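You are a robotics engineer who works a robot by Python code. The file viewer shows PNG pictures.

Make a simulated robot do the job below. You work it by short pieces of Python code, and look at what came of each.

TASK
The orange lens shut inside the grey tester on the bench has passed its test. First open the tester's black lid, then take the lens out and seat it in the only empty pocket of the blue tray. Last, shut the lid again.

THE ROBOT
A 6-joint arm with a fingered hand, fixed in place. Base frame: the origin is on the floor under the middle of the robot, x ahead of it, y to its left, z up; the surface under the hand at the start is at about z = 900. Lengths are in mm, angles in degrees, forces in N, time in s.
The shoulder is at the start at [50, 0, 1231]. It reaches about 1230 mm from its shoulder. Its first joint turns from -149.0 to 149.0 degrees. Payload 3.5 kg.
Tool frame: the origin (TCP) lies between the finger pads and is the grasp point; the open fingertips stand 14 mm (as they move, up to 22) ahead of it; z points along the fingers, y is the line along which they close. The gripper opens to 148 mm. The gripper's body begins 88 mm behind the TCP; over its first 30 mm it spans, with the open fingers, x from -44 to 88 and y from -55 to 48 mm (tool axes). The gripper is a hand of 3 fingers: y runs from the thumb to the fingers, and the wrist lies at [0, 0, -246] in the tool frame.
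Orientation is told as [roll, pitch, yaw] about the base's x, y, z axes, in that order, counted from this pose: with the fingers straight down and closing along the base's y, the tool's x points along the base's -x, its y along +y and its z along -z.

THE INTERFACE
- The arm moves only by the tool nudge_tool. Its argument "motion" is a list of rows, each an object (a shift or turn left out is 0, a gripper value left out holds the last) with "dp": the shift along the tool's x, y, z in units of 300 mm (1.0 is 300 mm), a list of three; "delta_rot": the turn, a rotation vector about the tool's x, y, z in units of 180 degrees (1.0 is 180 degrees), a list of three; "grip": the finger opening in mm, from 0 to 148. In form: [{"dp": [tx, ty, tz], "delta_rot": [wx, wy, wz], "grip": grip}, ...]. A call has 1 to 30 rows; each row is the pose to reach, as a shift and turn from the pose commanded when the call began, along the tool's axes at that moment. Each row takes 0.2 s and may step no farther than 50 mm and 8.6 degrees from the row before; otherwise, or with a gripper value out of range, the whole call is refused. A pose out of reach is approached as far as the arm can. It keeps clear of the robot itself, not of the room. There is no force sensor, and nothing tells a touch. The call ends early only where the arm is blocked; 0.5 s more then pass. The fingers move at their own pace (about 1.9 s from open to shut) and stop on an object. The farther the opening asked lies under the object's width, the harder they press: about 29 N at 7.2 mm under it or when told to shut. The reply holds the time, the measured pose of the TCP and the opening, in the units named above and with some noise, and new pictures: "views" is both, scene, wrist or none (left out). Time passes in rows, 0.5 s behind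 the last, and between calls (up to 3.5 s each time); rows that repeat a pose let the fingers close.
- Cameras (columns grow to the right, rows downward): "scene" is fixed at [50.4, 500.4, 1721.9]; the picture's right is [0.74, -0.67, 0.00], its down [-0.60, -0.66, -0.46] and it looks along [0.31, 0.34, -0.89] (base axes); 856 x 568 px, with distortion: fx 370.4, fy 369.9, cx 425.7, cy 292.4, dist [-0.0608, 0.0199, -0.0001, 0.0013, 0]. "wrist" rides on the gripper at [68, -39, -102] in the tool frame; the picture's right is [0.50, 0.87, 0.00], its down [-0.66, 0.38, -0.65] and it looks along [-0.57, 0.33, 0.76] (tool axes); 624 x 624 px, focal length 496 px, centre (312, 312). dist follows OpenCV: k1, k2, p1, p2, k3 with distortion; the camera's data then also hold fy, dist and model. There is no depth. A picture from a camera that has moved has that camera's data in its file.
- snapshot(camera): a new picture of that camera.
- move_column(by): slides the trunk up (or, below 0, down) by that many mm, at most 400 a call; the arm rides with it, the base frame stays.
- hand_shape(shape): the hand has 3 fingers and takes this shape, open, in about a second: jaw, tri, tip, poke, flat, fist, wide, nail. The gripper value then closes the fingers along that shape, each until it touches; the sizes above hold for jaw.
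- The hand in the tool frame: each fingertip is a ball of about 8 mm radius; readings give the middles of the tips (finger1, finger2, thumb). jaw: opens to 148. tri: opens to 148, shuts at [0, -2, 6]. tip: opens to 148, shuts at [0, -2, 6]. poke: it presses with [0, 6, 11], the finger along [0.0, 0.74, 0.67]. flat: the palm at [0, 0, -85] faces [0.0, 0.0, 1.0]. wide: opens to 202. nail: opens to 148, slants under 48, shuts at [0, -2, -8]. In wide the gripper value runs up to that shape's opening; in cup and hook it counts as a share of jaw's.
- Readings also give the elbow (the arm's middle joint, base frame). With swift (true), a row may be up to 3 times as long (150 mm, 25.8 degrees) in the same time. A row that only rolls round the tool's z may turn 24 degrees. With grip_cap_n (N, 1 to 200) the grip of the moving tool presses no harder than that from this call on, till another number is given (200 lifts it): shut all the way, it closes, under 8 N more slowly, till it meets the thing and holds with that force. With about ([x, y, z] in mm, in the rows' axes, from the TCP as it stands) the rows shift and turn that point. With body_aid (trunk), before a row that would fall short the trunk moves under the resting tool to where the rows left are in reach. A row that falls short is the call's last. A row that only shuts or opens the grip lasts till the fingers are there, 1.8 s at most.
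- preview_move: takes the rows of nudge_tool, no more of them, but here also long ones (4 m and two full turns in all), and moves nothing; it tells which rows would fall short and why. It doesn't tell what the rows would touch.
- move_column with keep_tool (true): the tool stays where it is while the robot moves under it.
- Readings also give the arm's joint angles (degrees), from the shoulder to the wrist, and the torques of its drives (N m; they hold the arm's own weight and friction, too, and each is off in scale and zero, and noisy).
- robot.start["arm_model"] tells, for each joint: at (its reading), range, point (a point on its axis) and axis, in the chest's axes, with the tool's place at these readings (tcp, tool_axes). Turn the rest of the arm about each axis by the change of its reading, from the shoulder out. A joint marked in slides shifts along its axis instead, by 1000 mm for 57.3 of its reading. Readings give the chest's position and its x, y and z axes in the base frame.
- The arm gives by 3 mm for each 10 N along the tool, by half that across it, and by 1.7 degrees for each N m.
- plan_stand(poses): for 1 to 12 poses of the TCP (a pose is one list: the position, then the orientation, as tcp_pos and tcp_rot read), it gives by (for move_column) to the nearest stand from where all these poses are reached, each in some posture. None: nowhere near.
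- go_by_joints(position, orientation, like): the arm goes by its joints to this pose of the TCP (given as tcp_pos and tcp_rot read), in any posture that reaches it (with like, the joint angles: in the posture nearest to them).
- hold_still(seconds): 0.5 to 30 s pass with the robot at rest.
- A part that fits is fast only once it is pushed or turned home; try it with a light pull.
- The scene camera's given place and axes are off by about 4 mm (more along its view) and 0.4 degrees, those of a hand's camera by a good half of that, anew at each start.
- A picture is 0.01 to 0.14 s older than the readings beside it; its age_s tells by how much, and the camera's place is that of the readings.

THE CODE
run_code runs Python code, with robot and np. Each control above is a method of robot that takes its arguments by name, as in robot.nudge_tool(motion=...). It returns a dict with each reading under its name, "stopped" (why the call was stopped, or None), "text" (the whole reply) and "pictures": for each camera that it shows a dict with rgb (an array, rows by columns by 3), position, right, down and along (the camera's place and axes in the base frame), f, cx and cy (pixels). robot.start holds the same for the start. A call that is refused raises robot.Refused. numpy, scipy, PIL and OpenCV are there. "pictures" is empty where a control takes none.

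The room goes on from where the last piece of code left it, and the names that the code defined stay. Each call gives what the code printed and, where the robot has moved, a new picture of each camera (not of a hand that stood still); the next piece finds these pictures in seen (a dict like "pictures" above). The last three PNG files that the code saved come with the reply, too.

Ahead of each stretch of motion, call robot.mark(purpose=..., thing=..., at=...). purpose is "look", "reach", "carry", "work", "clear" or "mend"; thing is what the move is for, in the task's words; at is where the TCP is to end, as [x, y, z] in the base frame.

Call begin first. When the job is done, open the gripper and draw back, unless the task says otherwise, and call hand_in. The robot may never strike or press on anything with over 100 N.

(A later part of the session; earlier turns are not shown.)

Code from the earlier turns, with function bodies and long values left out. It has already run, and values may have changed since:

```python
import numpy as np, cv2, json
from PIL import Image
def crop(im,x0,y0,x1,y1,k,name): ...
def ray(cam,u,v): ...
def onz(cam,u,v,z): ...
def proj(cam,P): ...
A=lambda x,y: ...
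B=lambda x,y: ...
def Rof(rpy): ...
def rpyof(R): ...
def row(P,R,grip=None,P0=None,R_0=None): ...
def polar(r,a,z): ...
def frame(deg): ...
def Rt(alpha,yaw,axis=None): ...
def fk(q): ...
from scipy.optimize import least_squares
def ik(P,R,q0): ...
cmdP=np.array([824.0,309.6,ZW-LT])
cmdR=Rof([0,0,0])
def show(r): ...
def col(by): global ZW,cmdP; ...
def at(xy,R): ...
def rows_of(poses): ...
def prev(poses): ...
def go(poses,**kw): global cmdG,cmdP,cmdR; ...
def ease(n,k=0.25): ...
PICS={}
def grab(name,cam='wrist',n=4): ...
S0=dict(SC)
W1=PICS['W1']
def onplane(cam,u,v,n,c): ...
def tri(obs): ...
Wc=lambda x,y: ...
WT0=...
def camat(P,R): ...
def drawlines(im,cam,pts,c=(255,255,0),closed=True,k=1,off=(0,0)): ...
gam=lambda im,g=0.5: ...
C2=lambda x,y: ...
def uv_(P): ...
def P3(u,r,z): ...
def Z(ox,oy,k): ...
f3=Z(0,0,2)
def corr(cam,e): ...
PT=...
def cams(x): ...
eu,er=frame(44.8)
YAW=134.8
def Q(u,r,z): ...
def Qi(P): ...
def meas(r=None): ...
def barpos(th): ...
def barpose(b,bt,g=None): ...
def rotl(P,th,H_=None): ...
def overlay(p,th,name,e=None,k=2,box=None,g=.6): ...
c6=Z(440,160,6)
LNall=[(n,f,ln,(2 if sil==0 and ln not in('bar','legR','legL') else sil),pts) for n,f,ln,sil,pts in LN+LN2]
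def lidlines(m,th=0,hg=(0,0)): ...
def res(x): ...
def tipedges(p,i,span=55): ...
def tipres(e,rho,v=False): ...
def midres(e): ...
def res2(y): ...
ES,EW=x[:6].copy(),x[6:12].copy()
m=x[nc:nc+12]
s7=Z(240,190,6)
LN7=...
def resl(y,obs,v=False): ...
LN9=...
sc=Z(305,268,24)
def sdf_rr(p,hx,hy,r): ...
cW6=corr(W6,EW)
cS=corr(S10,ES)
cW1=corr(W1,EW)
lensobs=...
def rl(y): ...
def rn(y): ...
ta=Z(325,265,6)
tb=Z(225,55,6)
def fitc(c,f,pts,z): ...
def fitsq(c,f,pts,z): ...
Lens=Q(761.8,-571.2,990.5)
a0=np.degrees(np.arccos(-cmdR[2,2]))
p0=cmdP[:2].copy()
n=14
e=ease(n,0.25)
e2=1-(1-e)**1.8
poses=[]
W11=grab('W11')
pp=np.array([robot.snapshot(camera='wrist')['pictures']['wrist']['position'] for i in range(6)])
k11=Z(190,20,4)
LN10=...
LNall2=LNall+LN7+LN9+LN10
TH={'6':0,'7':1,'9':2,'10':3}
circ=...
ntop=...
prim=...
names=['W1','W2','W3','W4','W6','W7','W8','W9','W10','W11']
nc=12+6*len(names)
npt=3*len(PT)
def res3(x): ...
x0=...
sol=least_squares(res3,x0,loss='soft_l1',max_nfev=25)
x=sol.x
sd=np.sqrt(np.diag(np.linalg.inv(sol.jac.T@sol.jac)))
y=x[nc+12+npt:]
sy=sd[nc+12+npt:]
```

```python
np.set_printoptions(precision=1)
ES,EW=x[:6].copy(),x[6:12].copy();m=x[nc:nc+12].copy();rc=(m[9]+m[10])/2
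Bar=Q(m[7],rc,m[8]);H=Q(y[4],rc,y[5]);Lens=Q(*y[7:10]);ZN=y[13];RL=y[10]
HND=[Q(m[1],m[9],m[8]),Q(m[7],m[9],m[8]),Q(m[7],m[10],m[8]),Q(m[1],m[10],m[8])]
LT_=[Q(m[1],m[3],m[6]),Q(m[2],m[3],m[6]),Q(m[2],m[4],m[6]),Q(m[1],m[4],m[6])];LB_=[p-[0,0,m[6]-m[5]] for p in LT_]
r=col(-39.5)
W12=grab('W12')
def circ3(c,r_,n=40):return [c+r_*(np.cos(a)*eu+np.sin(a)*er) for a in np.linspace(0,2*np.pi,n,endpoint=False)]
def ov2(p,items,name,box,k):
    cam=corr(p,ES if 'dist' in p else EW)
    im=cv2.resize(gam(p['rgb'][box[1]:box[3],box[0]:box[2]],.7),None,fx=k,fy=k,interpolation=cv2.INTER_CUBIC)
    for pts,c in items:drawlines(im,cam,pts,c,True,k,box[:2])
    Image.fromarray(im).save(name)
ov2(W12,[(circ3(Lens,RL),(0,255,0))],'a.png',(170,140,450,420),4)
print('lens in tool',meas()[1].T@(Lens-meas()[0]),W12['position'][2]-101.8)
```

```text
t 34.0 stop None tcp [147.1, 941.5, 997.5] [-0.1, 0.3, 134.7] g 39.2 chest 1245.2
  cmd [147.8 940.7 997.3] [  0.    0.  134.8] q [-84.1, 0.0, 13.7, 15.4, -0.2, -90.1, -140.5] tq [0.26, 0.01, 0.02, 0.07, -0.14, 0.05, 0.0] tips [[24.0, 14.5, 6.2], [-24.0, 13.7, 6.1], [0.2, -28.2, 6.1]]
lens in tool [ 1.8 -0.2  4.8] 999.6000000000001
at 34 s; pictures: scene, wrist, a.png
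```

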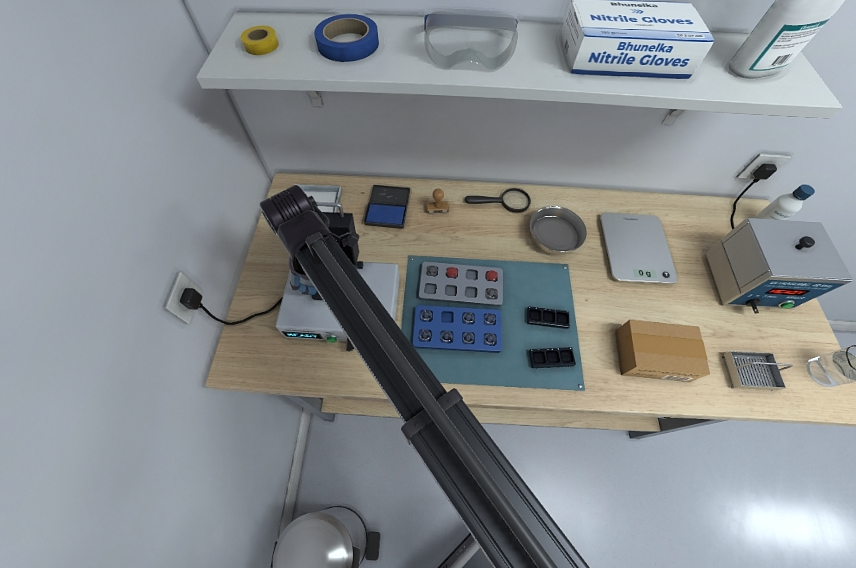

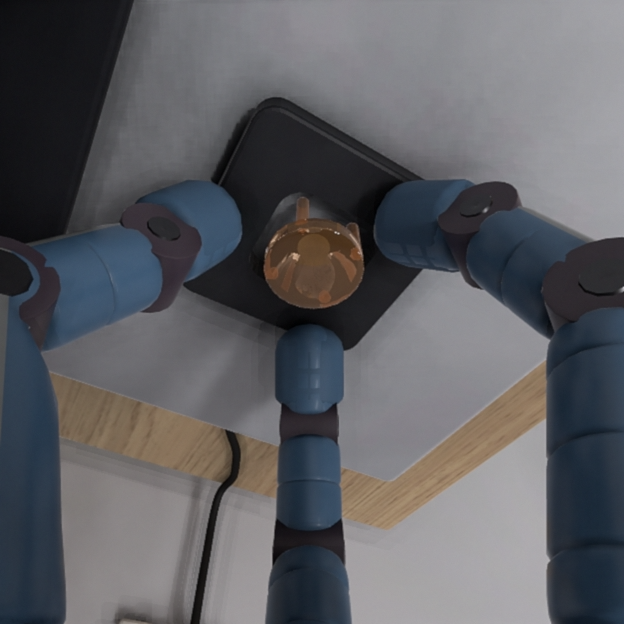

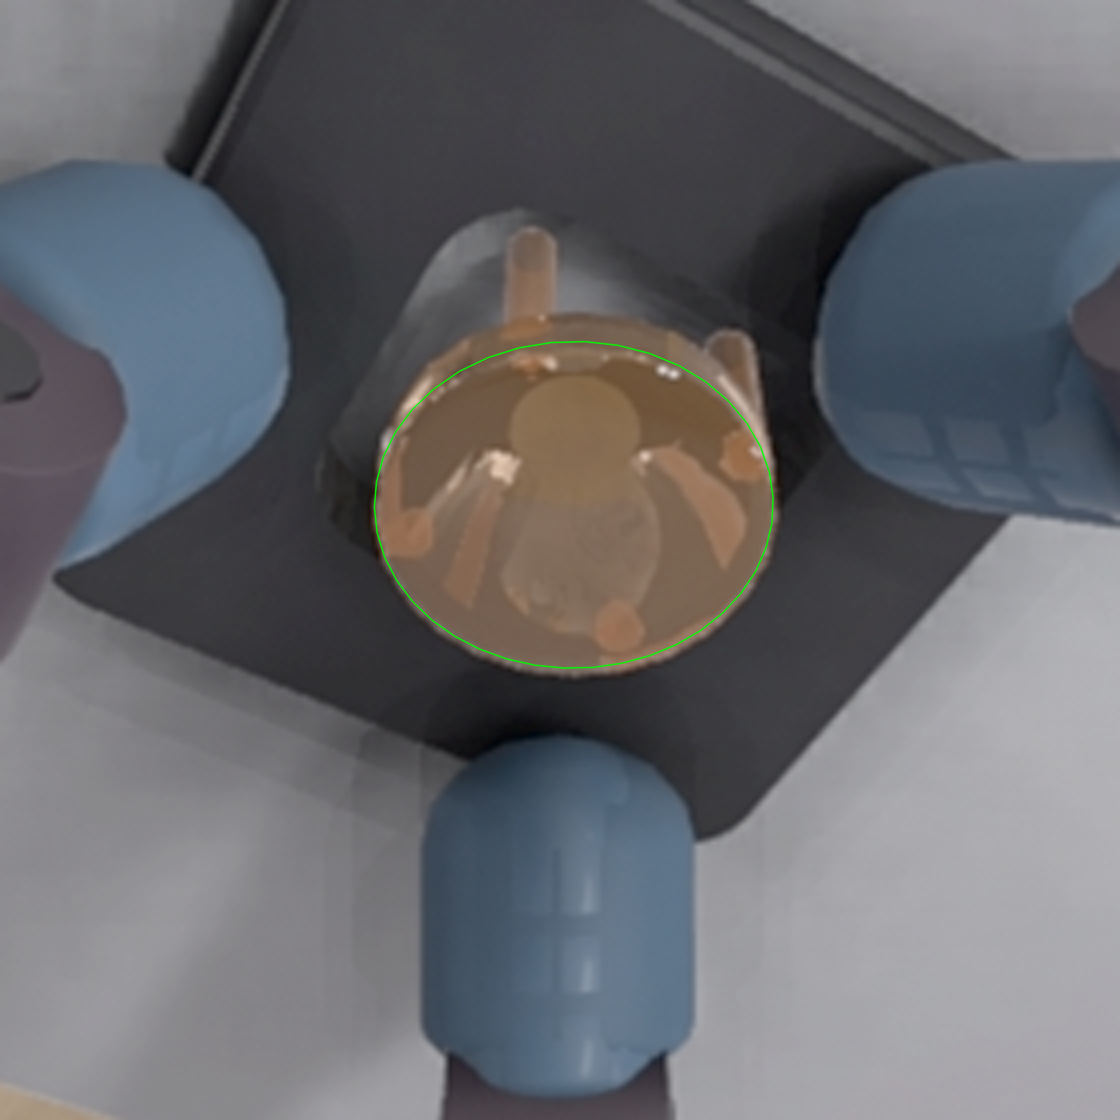

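```python
CT=corr(WT0,EW);k12=Z(170,140,4)
def lens_tool(f,pts,r_=None):
    def rr(y):return [np.linalg.norm(onplane(CT,*f(*q),[0,0,1],y[2])[:2]-y[:2])-(RL if r_ is None else r_) for q in pts]
    so=least_squares(rr,[0,0,5]);return so.x,np.round(so.fun,2)
lt,e=lens_tool(k12,[(374,505),(392,580),(450,642),(575,677),(690,648),(755,582),(777,505),(575,350),(450,385),(700,388)]);print(lt,e)
d=cmdR@np.array([1.2,-0.1,0.]);P=cmdP+d+[0,0,-1.0]
r=go([(P,cmdR,32),(P,cmdR,16)],grip_cap_n=6)
W13=grab('W13');crop(gam(W13['rgb'],.7),170,140,450,420,4,'a.png')
```

```text
[1.6 0.6 5.6] [ 0.  -0.1 -0.   0.   0.1 -0.1  0.1  0.   0.1 -0.1]
t 35.1 stop None tcp [148.5, 941.6, 998.1] [-0.2, 0.3, 134.7] g 23.1 chest 1245.2
  cmd [148.8 939.9 996.3] [  0.    0.  134.8] q [-84.1, 0.0, 13.6, 15.4, -0.3, -90.0, -140.6] tq [-0.09, 0.01, 0.19, 0.29, -0.01, -0.01, 0.01] tips [[16.4, 9.0, 5.0], [-15.7, 9.3, 4.6], [-0.2, -18.5, 5.5]]
at 35 s; pictures: scene, wrist, a.png
```

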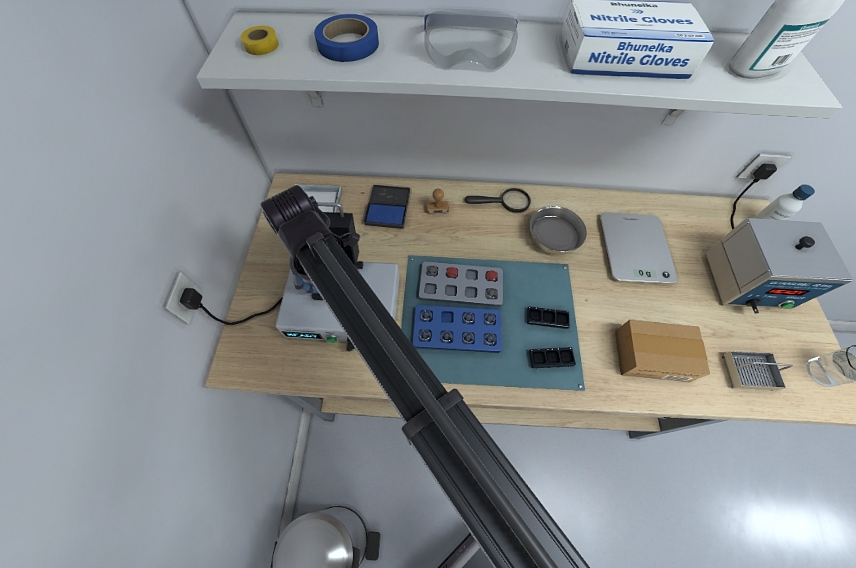

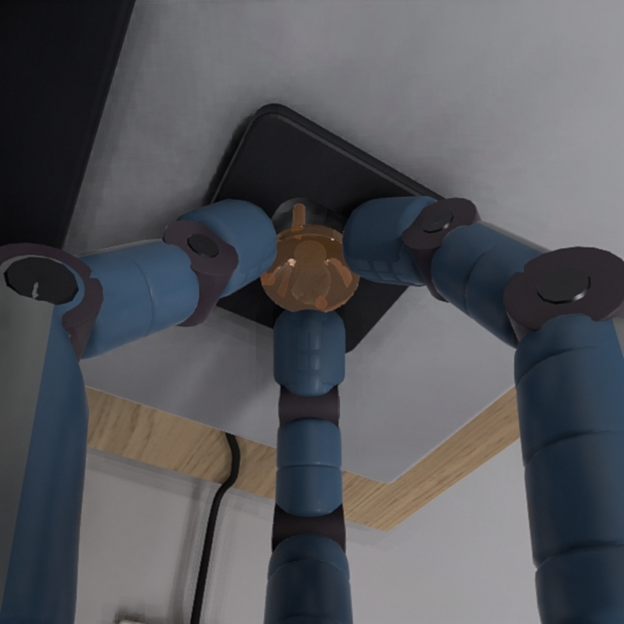

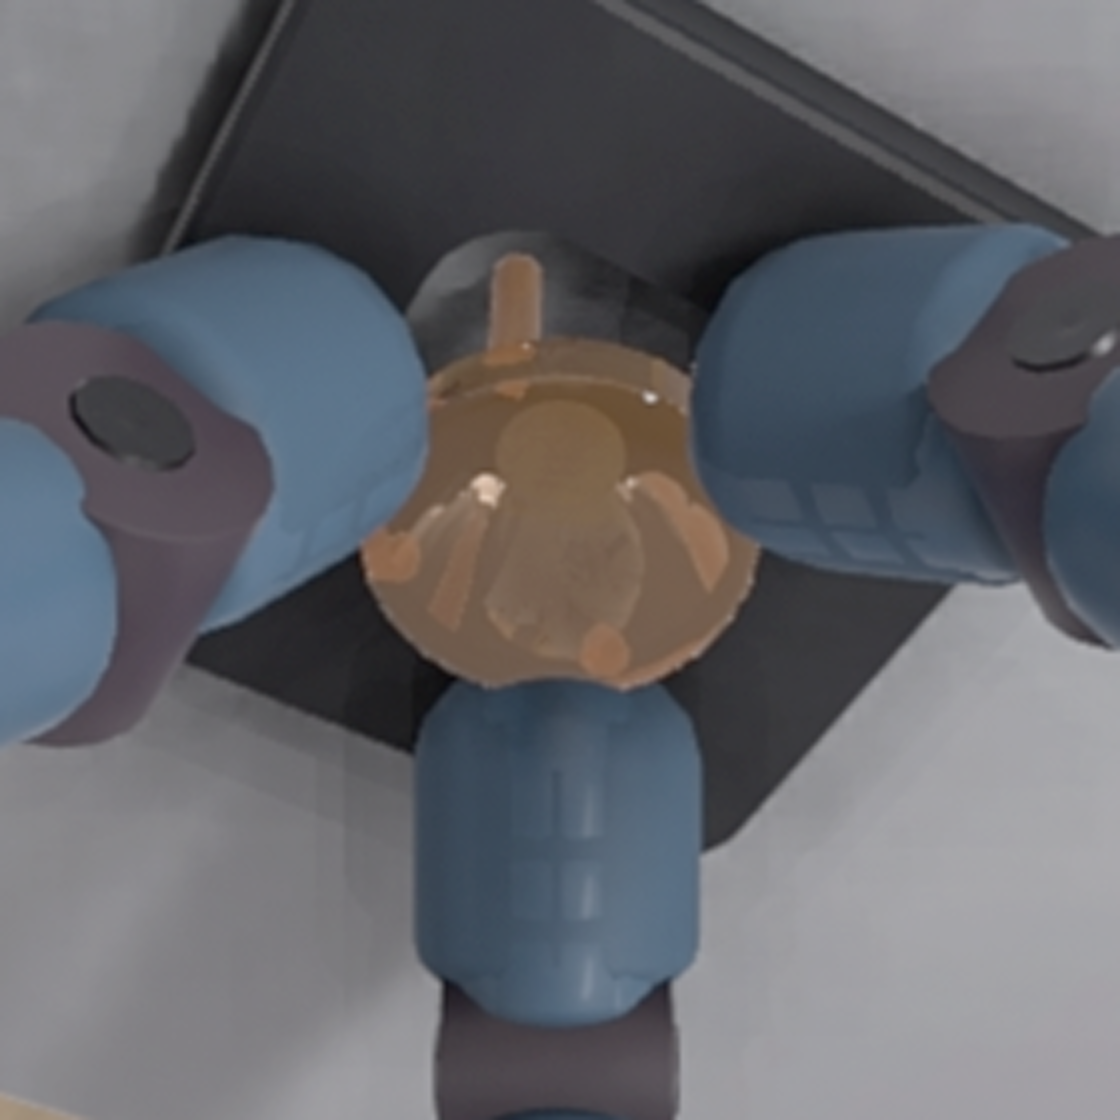

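```python
Pocket=Q(737.0,-293.8,912.3)
robot.mark(purpose='carry',thing='the orange lens',at=[float(Pocket[0]),float(Pocket[1]),928.])
r=col(32)
W14=grab('W14');crop(gam(W14['rgb'],.7),170,140,450,420,4,'a.png')
```

```text
t 36.1 stop None tcp [148.5, 941.5, 1030.0] [-0.2, 0.3, 134.7] g 23.1 chest 1275.6
  cmd [ 148.8  939.9 1028.3] [  0.    0.  134.8] q [-84.1, 0.0, 13.7, 15.4, -0.3, -90.0, -140.6] tq [-0.05, 0.01, 0.12, 0.17, -0.02, -0.02, 0.0] tips [[16.4, 9.0, 5.0], [-15.7, 9.3, 4.6], [-0.2, -18.5, 5.5]]
at 36 s; pictures: scene, wrist, a.png
```

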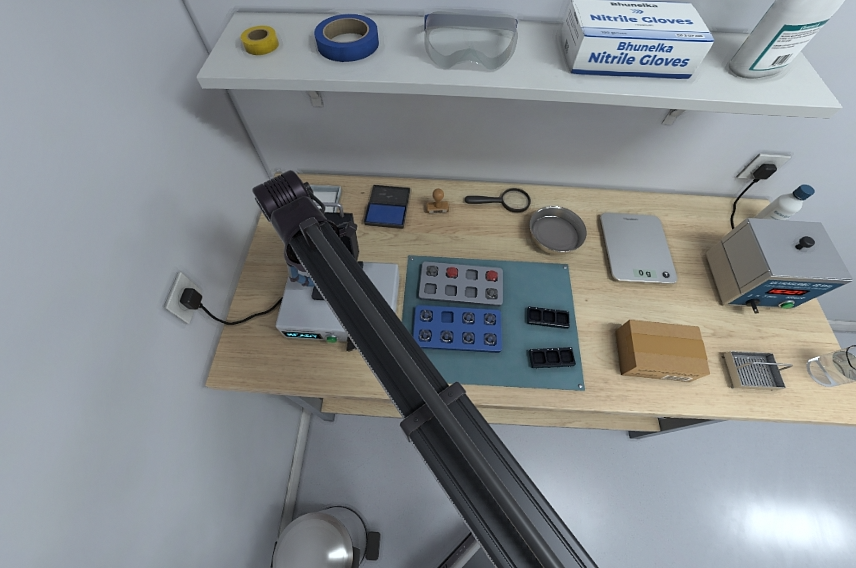

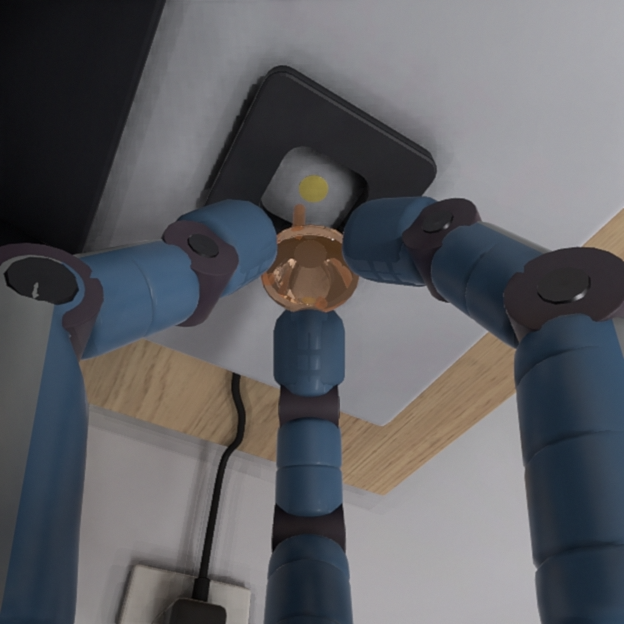

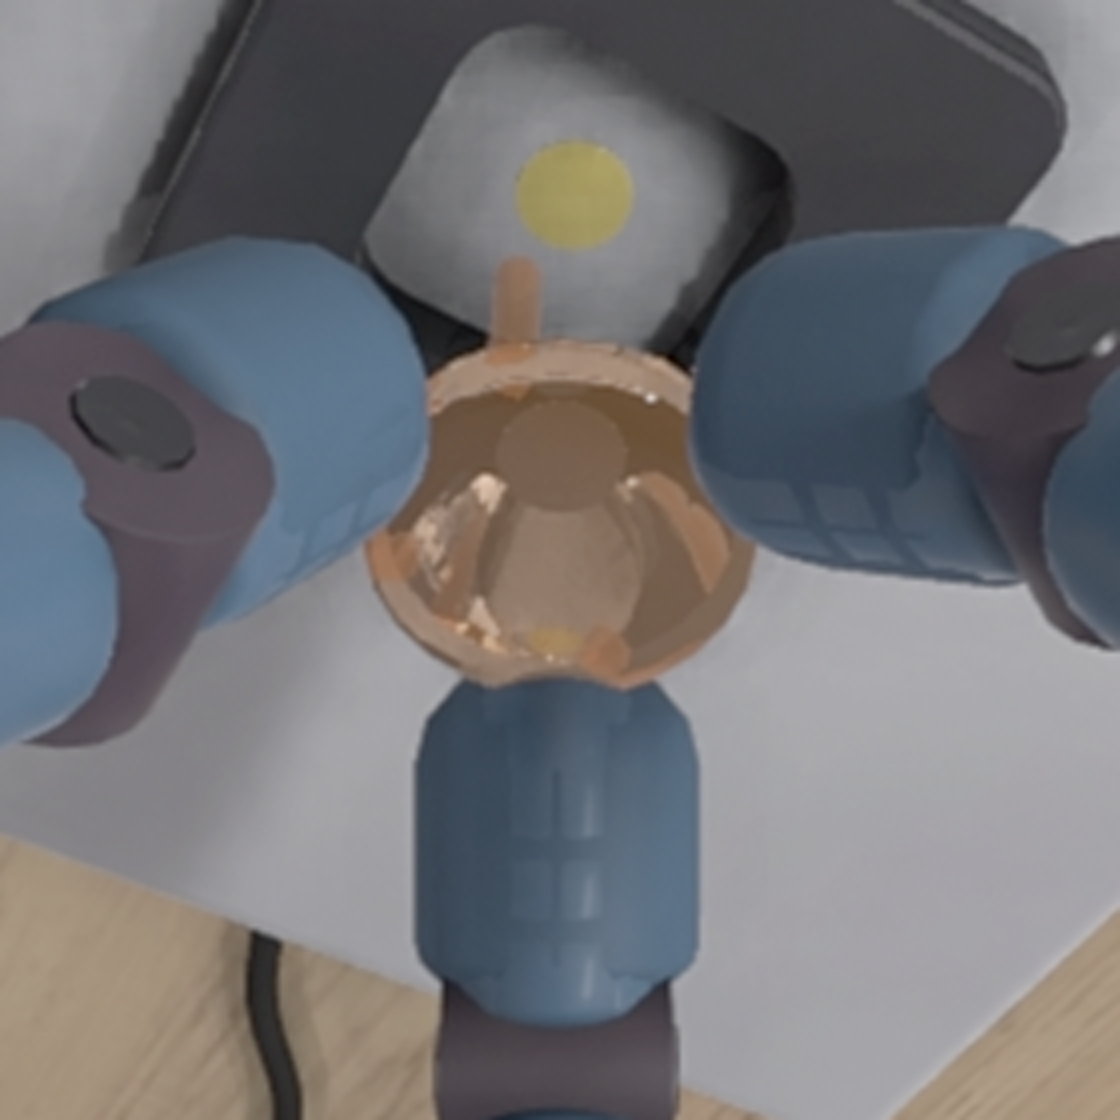

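```python
k14=Z(170,140,4)
lt,e=lens_tool(k14,[(365,545),(385,605),(420,650),(475,682),(640,685),(705,648),(745,590),(560,376),(480,388),(640,386)]);print('lens in tool',lt,e)
p0=cmdP.copy();p1=Pocket-cmdR@np.array([lt[0],lt[1],0]);R=cmdR.copy()
poses=[]
for t in ease(13,0.3):
    xy=p0[:2]+(p1[:2]-p0[:2])*t-8*np.sin(np.pi*t)*eu[:2]
    poses.append((at(xy,R),R,None))
prev(poses);r=go(poses)
W15=grab('W15');S15=grab('S15','scene')
def sq3(c,h,rad):
    o=[]
    for k,(a,b) in enumerate([(1,1),(-1,1),(-1,-1),(1,-1)]):
        for an in np.linspace(0,np.pi/2,6)+k*np.pi/2:o.append(c+((h-rad)*a+rad*np.cos(an))*eu+((h-rad)*b+rad*np.sin(an))*er)
    return o
ov2(W15,[(sq3(Pocket,14.7,6.5),(0,255,0))],'a.png',(170,0,450,240),4)
```

```text
lens in tool [-0.3  0.8  5.5] [-0.1 -0.2  0.1  0.1  0.1  0.  -0.3 -0.1  0.1  0.1]
13 rows, max step 30.7 0 every row is in reach
t 39.2 stop None tcp [328.1, 730.1, 1028.9] [-0.2, 0.3, 134.7] g 23.1 chest 1275.6
  cmd [ 326.4  726.7 1029.3] [  0.    0.  134.8] q [-69.3, 0.0, 8.9, 10.5, -0.3, -89.9, -155.4] tq [-0.38, 0.01, 0.29, 0.35, -0.14, -0.02, 0.05] tips [[16.4, 9.0, 5.0], [-15.7, 9.3, 4.6], [-0.2, -18.5, 5.5]]
at 39 s; pictures: scene, wrist, a.png
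```

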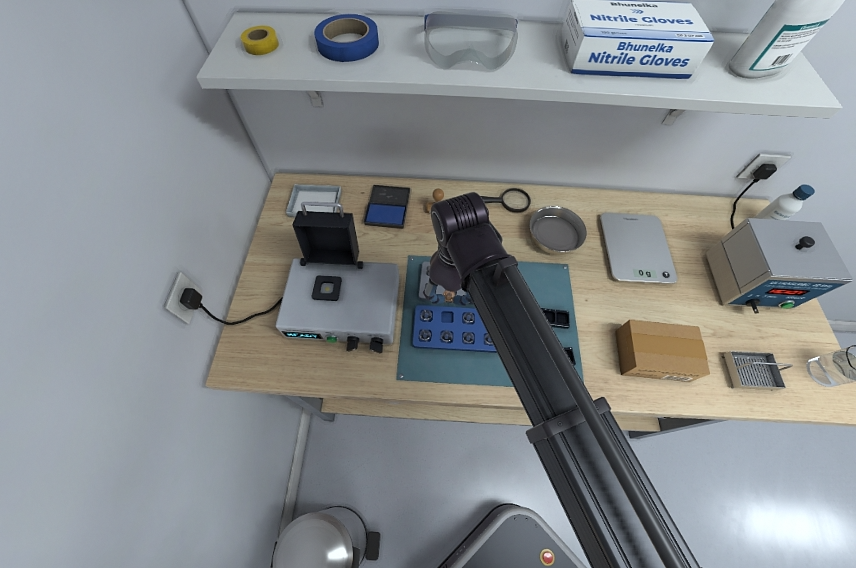

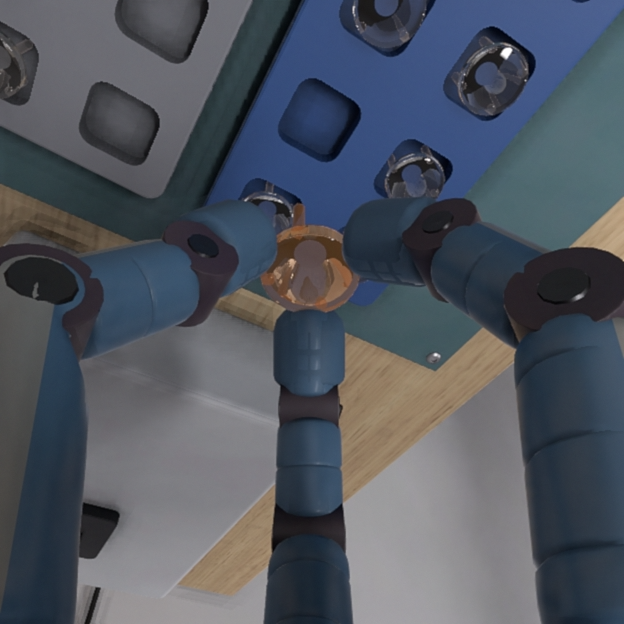

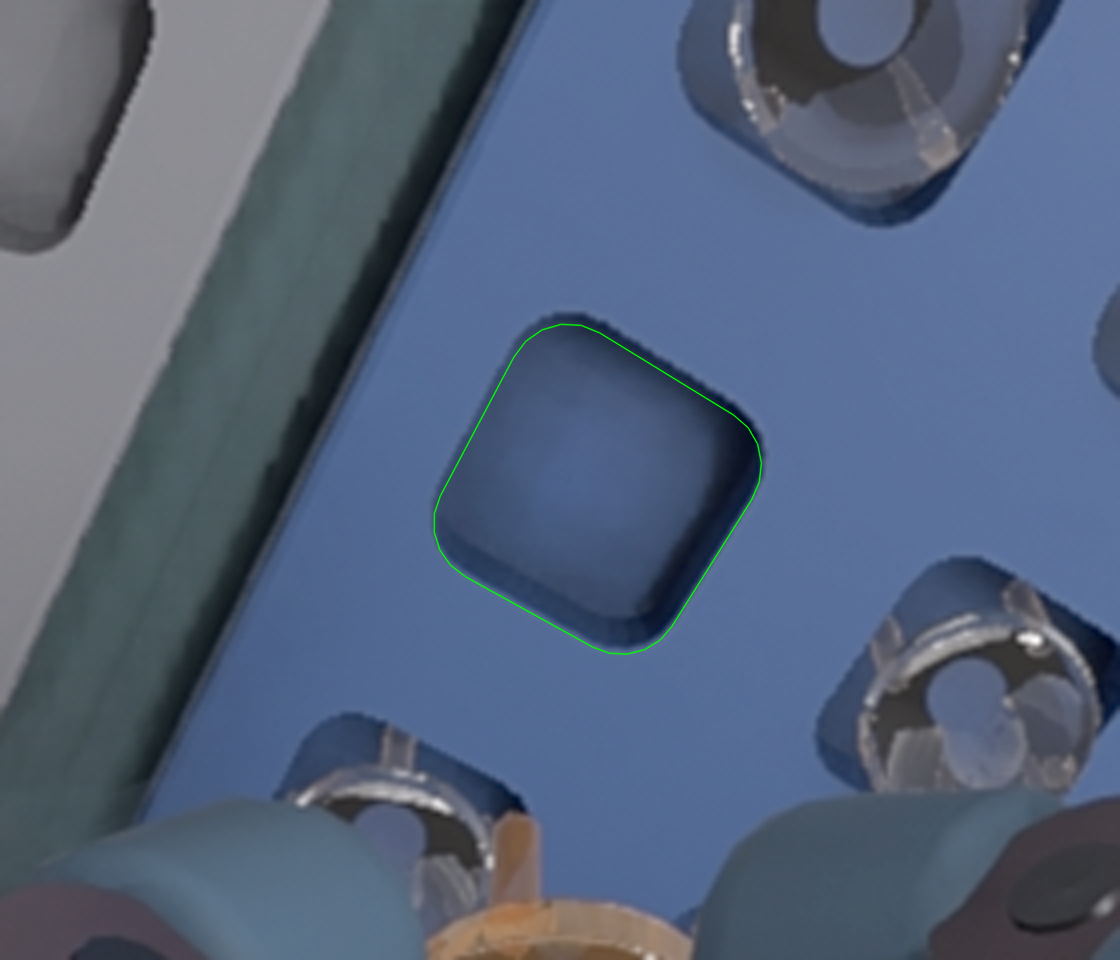

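```python
k15=Z(170,0,4)
rim15=[(572,312),(660,357),(735,403),(766,455),(745,515),(685,610),(622,655),(520,607),(460,575),(432,520),(465,440),(520,340)]
c15=corr(W15,EW)
for z in(910,912.3,914):print(z,fitsq(c15,k15,rim15,z))
def toolpose(p):
    Mb=np.stack([p['right'],p['down'],p['along']],1);Mt=np.stack([WT0['right'],WT0['down'],WT0['along']],1)
    U,_,Vt=np.linalg.svd(Mb@Mt.T);R=U@Vt;return p['position']-R@WT0['position'],R
Pq,Rq=toolpose(W15);print('tcp by cam',Pq,Qi(Pq),rpyof(Rq),'read',Qi(meas()[0]))
print('stud',Qi(tri([(c15,(434,357)),(corr(W1,EW),(425,536)),(corr(S0,ES),B(39,790))])[0]))
r=col(-74)
W16=grab('W16');S16=grab('S16','scene')
ov2(W16,[(sq3(Pocket,14.7,6.5),(0,255,0))],'a.png',(190,100,430,340),5)
crop(gam(W16['rgb'],.7),190,100,430,340,5,'b.png')
```

```text
910 (array([ 736.6, -294. ,   15.3,    7.1]), np.float64(0.21538602464522238))
912.3 (array([ 737. , -293.3,   15.2,    7.1]), np.float64(0.21311979227756606))
914 (array([ 737.3, -292.8,   15.1,    7. ]), np.float64(0.21144475146532038))
tcp by cam [ 328.   730.  1029.9] [ 741.2 -294.7 1029.9] [ -0.3   0.3 134.7] read [ 741.3 -294.8 1028.9]
stud [ 591.4 -391.5  899.6]
t 40.7 stop None tcp [327.8, 729.8, 955.9] [-0.2, 0.3, 134.7] g 23.1 chest 1202.3
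  cmd [326.4 726.7 955.3] [  0.    0.  134.8] q [-69.3, 0.0, 8.9, 10.5, -0.2, -89.9, -155.4] tq [-0.09, 0.01, 0.08, -0.2, -0.02, 0.02, 0.0] tips [[16.4, 9.0, 5.0], [-15.7, 9.3, 4.6], [-0.2, -18.5, 5.5]]
at 41 s; pictures: scene, wrist, a.png, b.png
```

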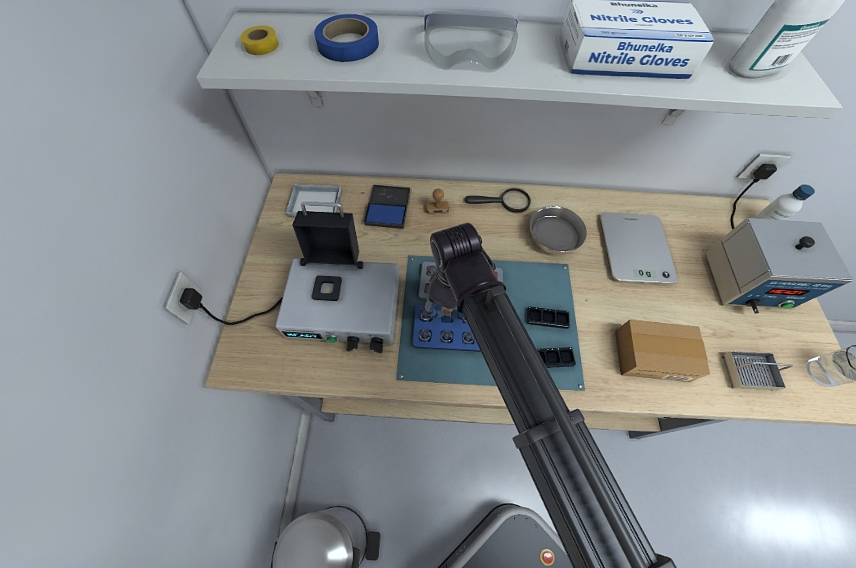

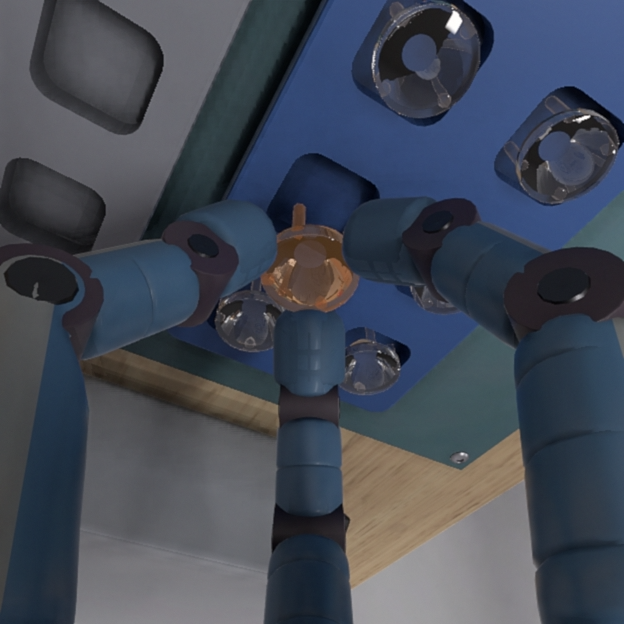

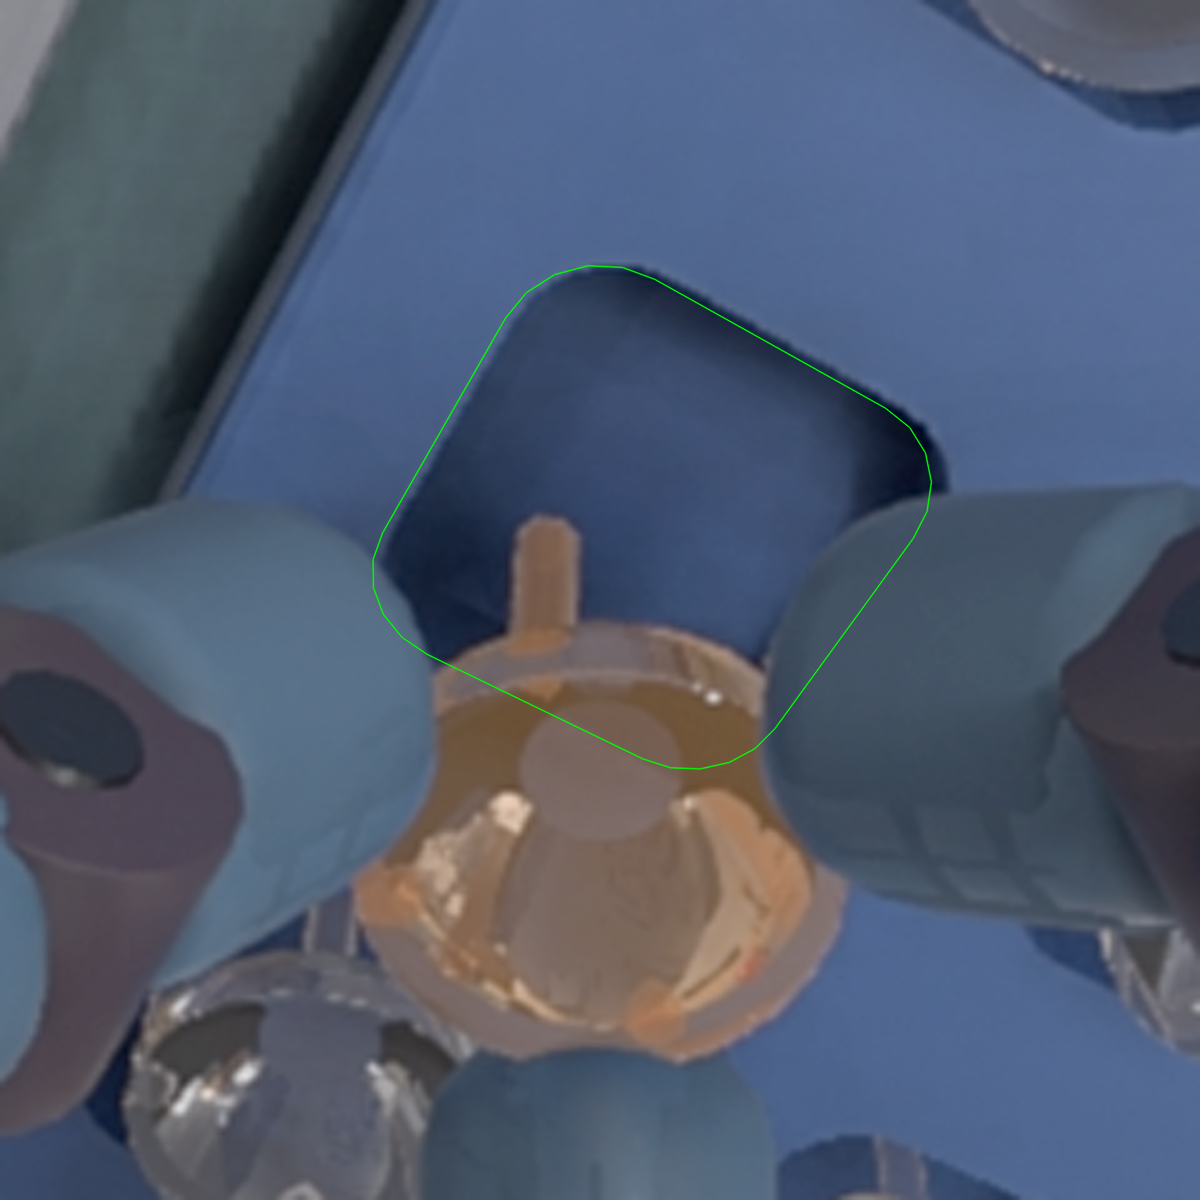

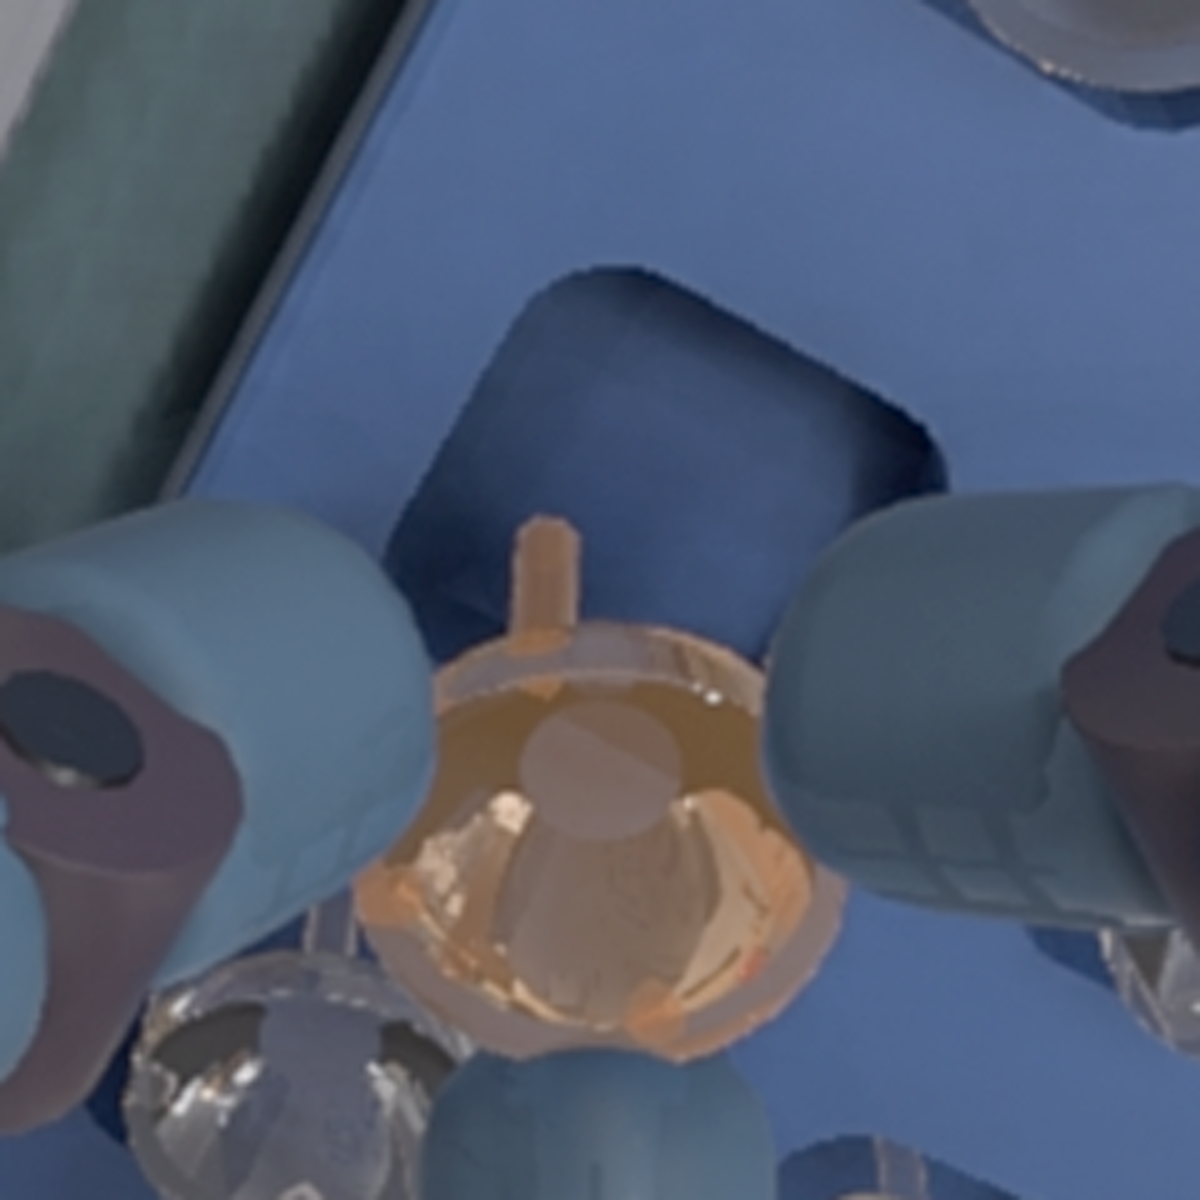

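```python
np.set_printoptions(precision=2)
k16=Z(190,100,5);c16=corr(W16,EW)
rim16=[(388,550),(450,425),(515,315),(555,277),(615,265),(700,295),(800,352),(900,408),(935,442),(948,485)]
def rp(y):return [sdf_rr(Qi(onz(c,*f(*q),y[2]))[:2]-y[:2],y[3],y[3],y[4]) for c,f,pts in[(c15,k15,rim15),(c16,k16,rim16)] for q in pts]
so=least_squares(rp,[737,-293.5,912,15,7]);print(so.x,np.round(so.fun,1))
for z in(911,912.3,913.5):
    s_=least_squares(lambda y:[sdf_rr(Qi(onz(c16,*k16(*q),z))[:2]-y[:2],15.1,15.1,7.1) for q in rim16],[737,-293.5]);print(z,s_.x,np.abs(s_.fun).max())
Pq,Rq=toolpose(W16);print('tcp by cam',Qi(Pq),'read',Qi(meas()[0]))
lt,e=lens_tool(k16,[(355,885),(380,955),(430,1015),(500,1057),(700,1057),(780,1010),(835,935),(600,670),(500,685),(700,683)]);print('lens in tool',lt,e)
print('lens',Qi(Pq+Rq@lt))
print('stud',Qi(tri([(c15,(434,357)),(c16,(459,457.5))])[0]))
# how far the seated lenses stand out
for z in(920,922,924):print(z,fitc(c16,lambda a,b:(a,b),[(372,60),(378,92),(398,113),(420,118),(450,108),(472,82),(481,50)],z))
crop(gam(W16['rgb'],.7),340,0,624,215,4,'a.png')
```

```text
[ 737.96 -291.41  918.29   14.69    6.67] [ 0.2  0.1  0.1 -0.3 -0.2 -0.2  0.1  0.2  0.4  0.1  0.2  0.1 -0.7 -0.2
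 -0.3 -0.   0.   0.2  0.2  0.2  0.1 -0. ]
911 [ 735.86 -294.13] 0.2253724115838427
912.3 [ 736.14 -293.71] 0.3129340108991583
913.5 [ 736.4  -293.32] 0.38546944521566395
tcp by cam [ 740.29 -294.88  955.25] read [ 740.89 -294.75  955.9 ]
lens in tool [-0.15  0.69  5.34] [-0.07 -0.19 -0.02  0.23  0.12 -0.07 -0.18 -0.05  0.09  0.12]
lens [ 739.62 -295.    949.91]
stud [ 595.75 -387.77  904.1 ]
920 (array([ 736.31, -242.92,   13.34]), np.float64(0.17481606976831365))
922 (array([ 736.92, -242.71,   13.15]), np.float64(0.1722048416896964))
924 (array([ 737.54, -242.5 ,   12.95]), np.float64(0.16959361361313263))
at 41 s; pictures: a.png
```

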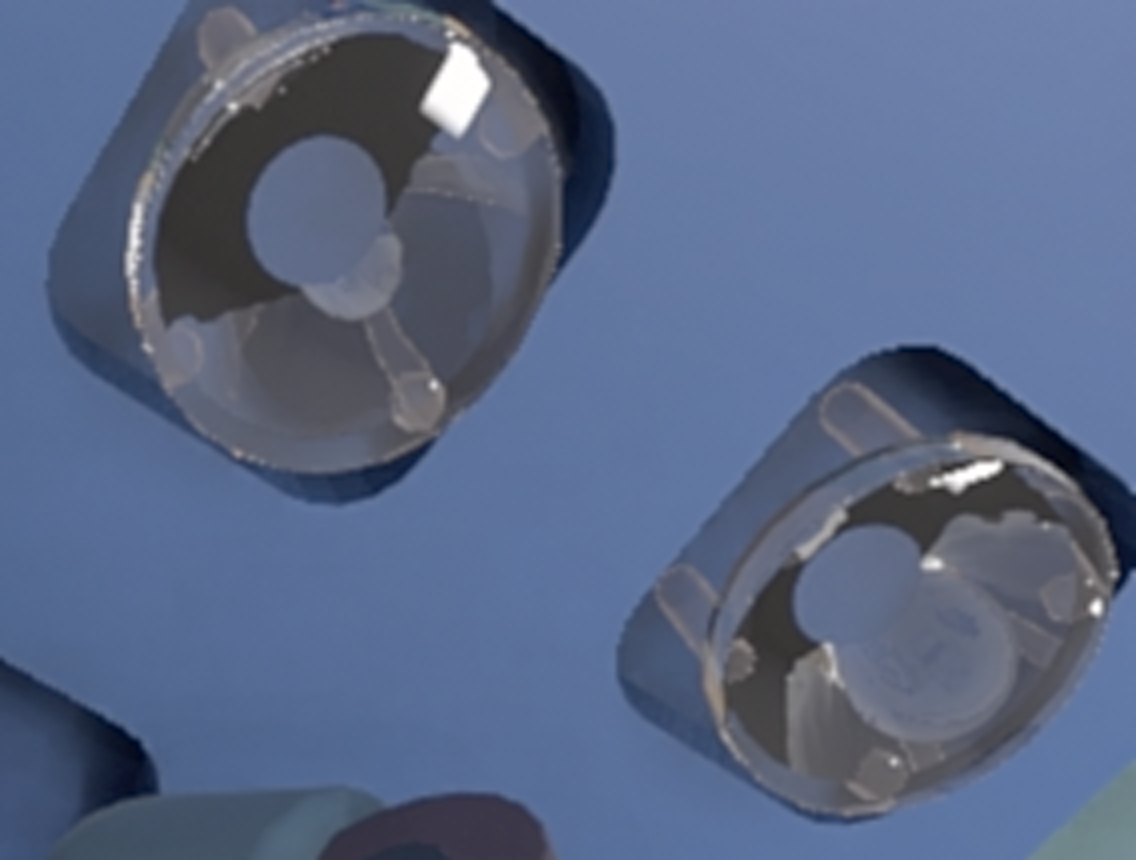

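```python
n16=Z(340,0,4)
pb=[(165,8),(100,135),(49,290),(75,358),(150,412),(290,492),(340,505),(400,480),(590,235),(615,160),(595,90),(500,5)]
pf=[(915,347),(850,368),(700,540),(625,630),(617,675),(650,718),(735,768),(1050,430),(1130,500)]
def rp(y,pitch=50.15):
    a=np.radians(y[5]);Rr=np.array([[np.cos(a),np.sin(a)],[-np.sin(a),np.cos(a)]])
    return [sdf_rr(Rr@(Qi(onz(c16,*f(*q),y[2]))[:2]-y[:2])-np.array(o)*pitch,y[3],y[3],y[4]) for f,pts,o in[(k16,rim16,(0,0)),(n16,pb,(0,1)),(n16,pf,(-1,1))] for q in pts]
for pitch in(50.,50.15,50.4):
    so=least_squares(rp,[737,-293.5,912,15,7,0],args=(pitch,));print(pitch,so.x,np.abs(so.fun).max())
cS=corr(S0,ES)
G=np.array([Qi(onz(cS,*Z(405,255,9)(*q),912))[:2] for q in[(194,545),(383,558),(572,568),(765,577),(184,724),(378,735),(572,746),(769,758)]]);print(G,np.diff(G[:4,1]),np.diff(G[4:,1]),G[:4,0]-G[4:,0])
for z in(920,922,924):print(z,fitc(c16,n16,[(712,700),(760,790),(850,822),(950,790),(1050,715),(1115,590),(1080,490)],z),fitc(c16,n16,[(150,350),(220,445),(320,473),(430,440),(520,340),(560,220),(535,90)],z))
```

```text
50.0 [ 736.84 -292.79  914.54   14.88    7.17    0.05] 0.8896763182155851
50.15 [ 736.72 -292.98  914.12   14.93    7.19    0.05] 0.892345417160362
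50.4 [ 736.51 -293.3   913.42   15.      7.23    0.05] 0.8967938044435471
[[ 737.47 -342.96]
 [ 736.63 -292.98]
 [ 736.64 -243.13]
 [ 736.97 -192.25]
 [ 687.03 -342.72]
 [ 686.92 -292.75]
 [ 686.76 -242.88]
 [ 686.33 -192.28]] [49.98 49.85 50.88] [49.97 49.87 50.6 ] [50.43 49.71 49.88 50.64]
920 (array([ 686.05, -243.22,   13.42]), np.float64(0.44616776775908384)) (array([ 736.18, -242.97,   13.14]), np.float64(0.3020424037203746))
922 (array([ 687.41, -243.01,   13.22]), np.float64(0.43950335840619914)) (array([ 736.8 , -242.76,   12.94]), np.float64(0.2975307961071785))
924 (array([ 688.78, -242.79,   13.02]), np.float64(0.4328389490427469)) (array([ 737.42, -242.54,   12.75]), np.float64(0.29301918847273356))
at 41 s; pictures: none, as the robot has not moved
```

```python
np.set_printoptions(precision=1)
d=-3.0*eu+1.7*er
r=go([(cmdP+d*.6,cmdR.copy(),None),(cmdP+d,cmdR.copy(),None)])
W17=grab('W17');c17=corr(W17,EW);Pq,Rq=toolpose(W17);print('lens',Qi(Pq+Rq@lt))
Pocket=Q(736.6,-293.2,913.5)
ov2(W17,[(sq3(Pocket,15,7.2),(0,255,0)),(circ3((Pq+Rq@lt)*[1,1,0]+[0,0,913.5],RL),(255,255,0))],'a.png',(190,100,430,340),5)
```

```text
t 41.3 stop None tcp [326.2, 726.3, 956.0] [-0.2, 0.3, 134.7] g 23.1 chest 1202.3
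  cmd [325.5 723.4 955.3] [  0.    0.  134.8] q [-69.3, 0.0, 8.8, 10.5, -0.3, -89.9, -155.4] tq [-0.26, 0.02, -0.07, 0.42, -0.04, 0.02, 0.02] tips [[16.4, 9.0, 5.0], [-15.7, 9.3, 4.6], [-0.2, -18.5, 5.5]]
lens [ 736.4 -293.4  951.3]
at 41 s; pictures: scene, wrist, a.png
```

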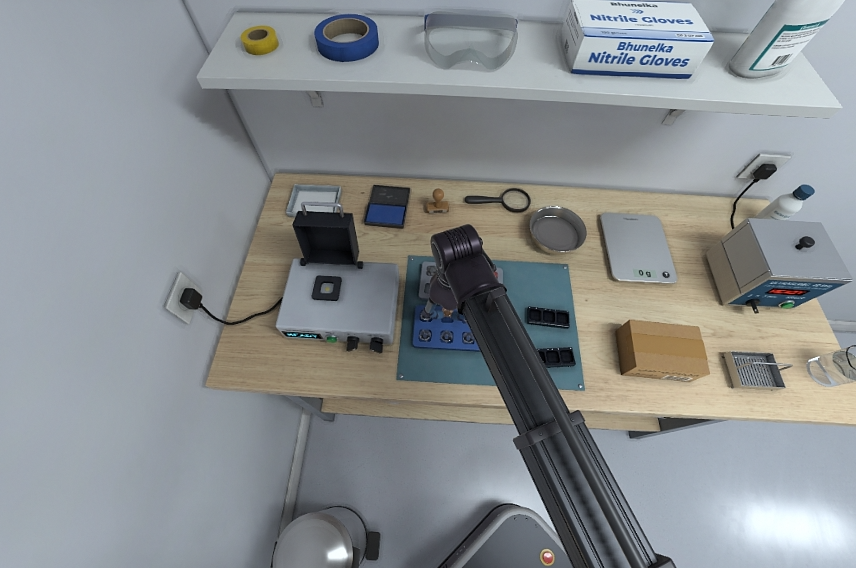

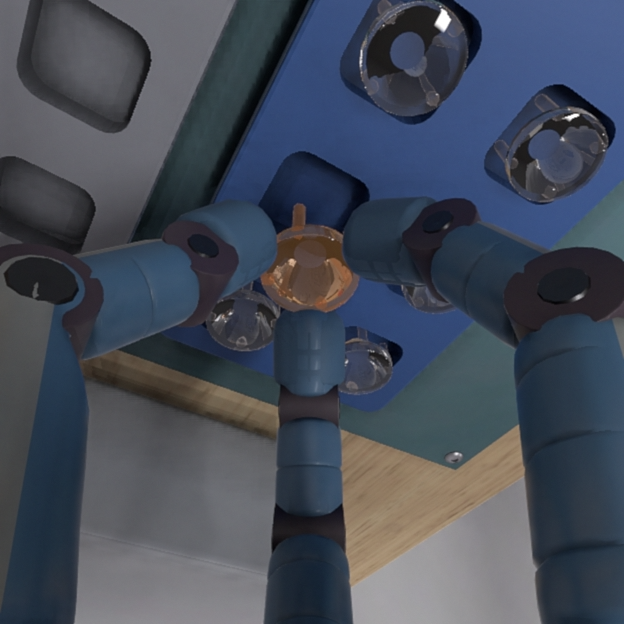

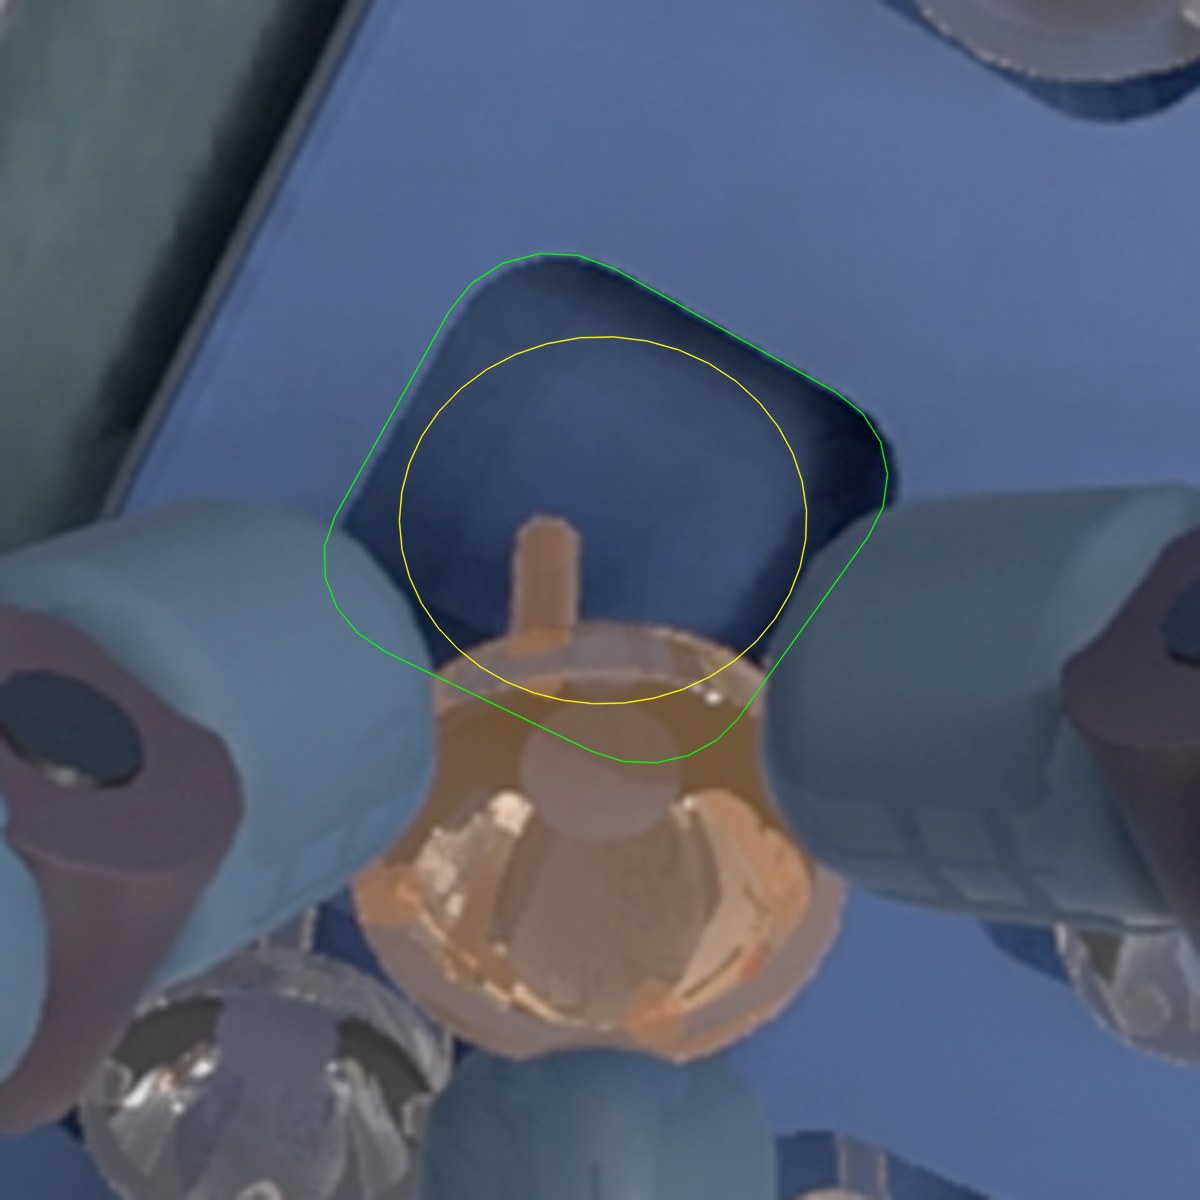

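```python
r=col(-27.5)
W18=grab('W18');Pq,Rq=toolpose(W18);print('lens',Qi(Pq+Rq@lt))
ov2(W18,[(sq3(Pocket,15,7.2),(0,255,0))],'a.png',(190,100,430,340),5)
```

```text
t 42.3 stop None tcp [326.5, 725.5, 928.3] [-0.4, 0.2, 134.7] g 23.6 chest 1174.4
  cmd [325.5 723.4 927.8] [  0.    0.  134.8] q [-69.3, 0.0, 8.8, 10.4, -0.3, -89.7, -155.4] tq [-0.69, 0.01, -1.24, -2.07, 0.18, -0.31, 0.03] tips [[16.4, 9.0, 5.0], [-15.7, 9.3, 4.6], [-0.9, -17.7, 4.8]]
lens [ 737.  -291.5  923.8]
at 42 s; pictures: scene, wrist, a.png
```

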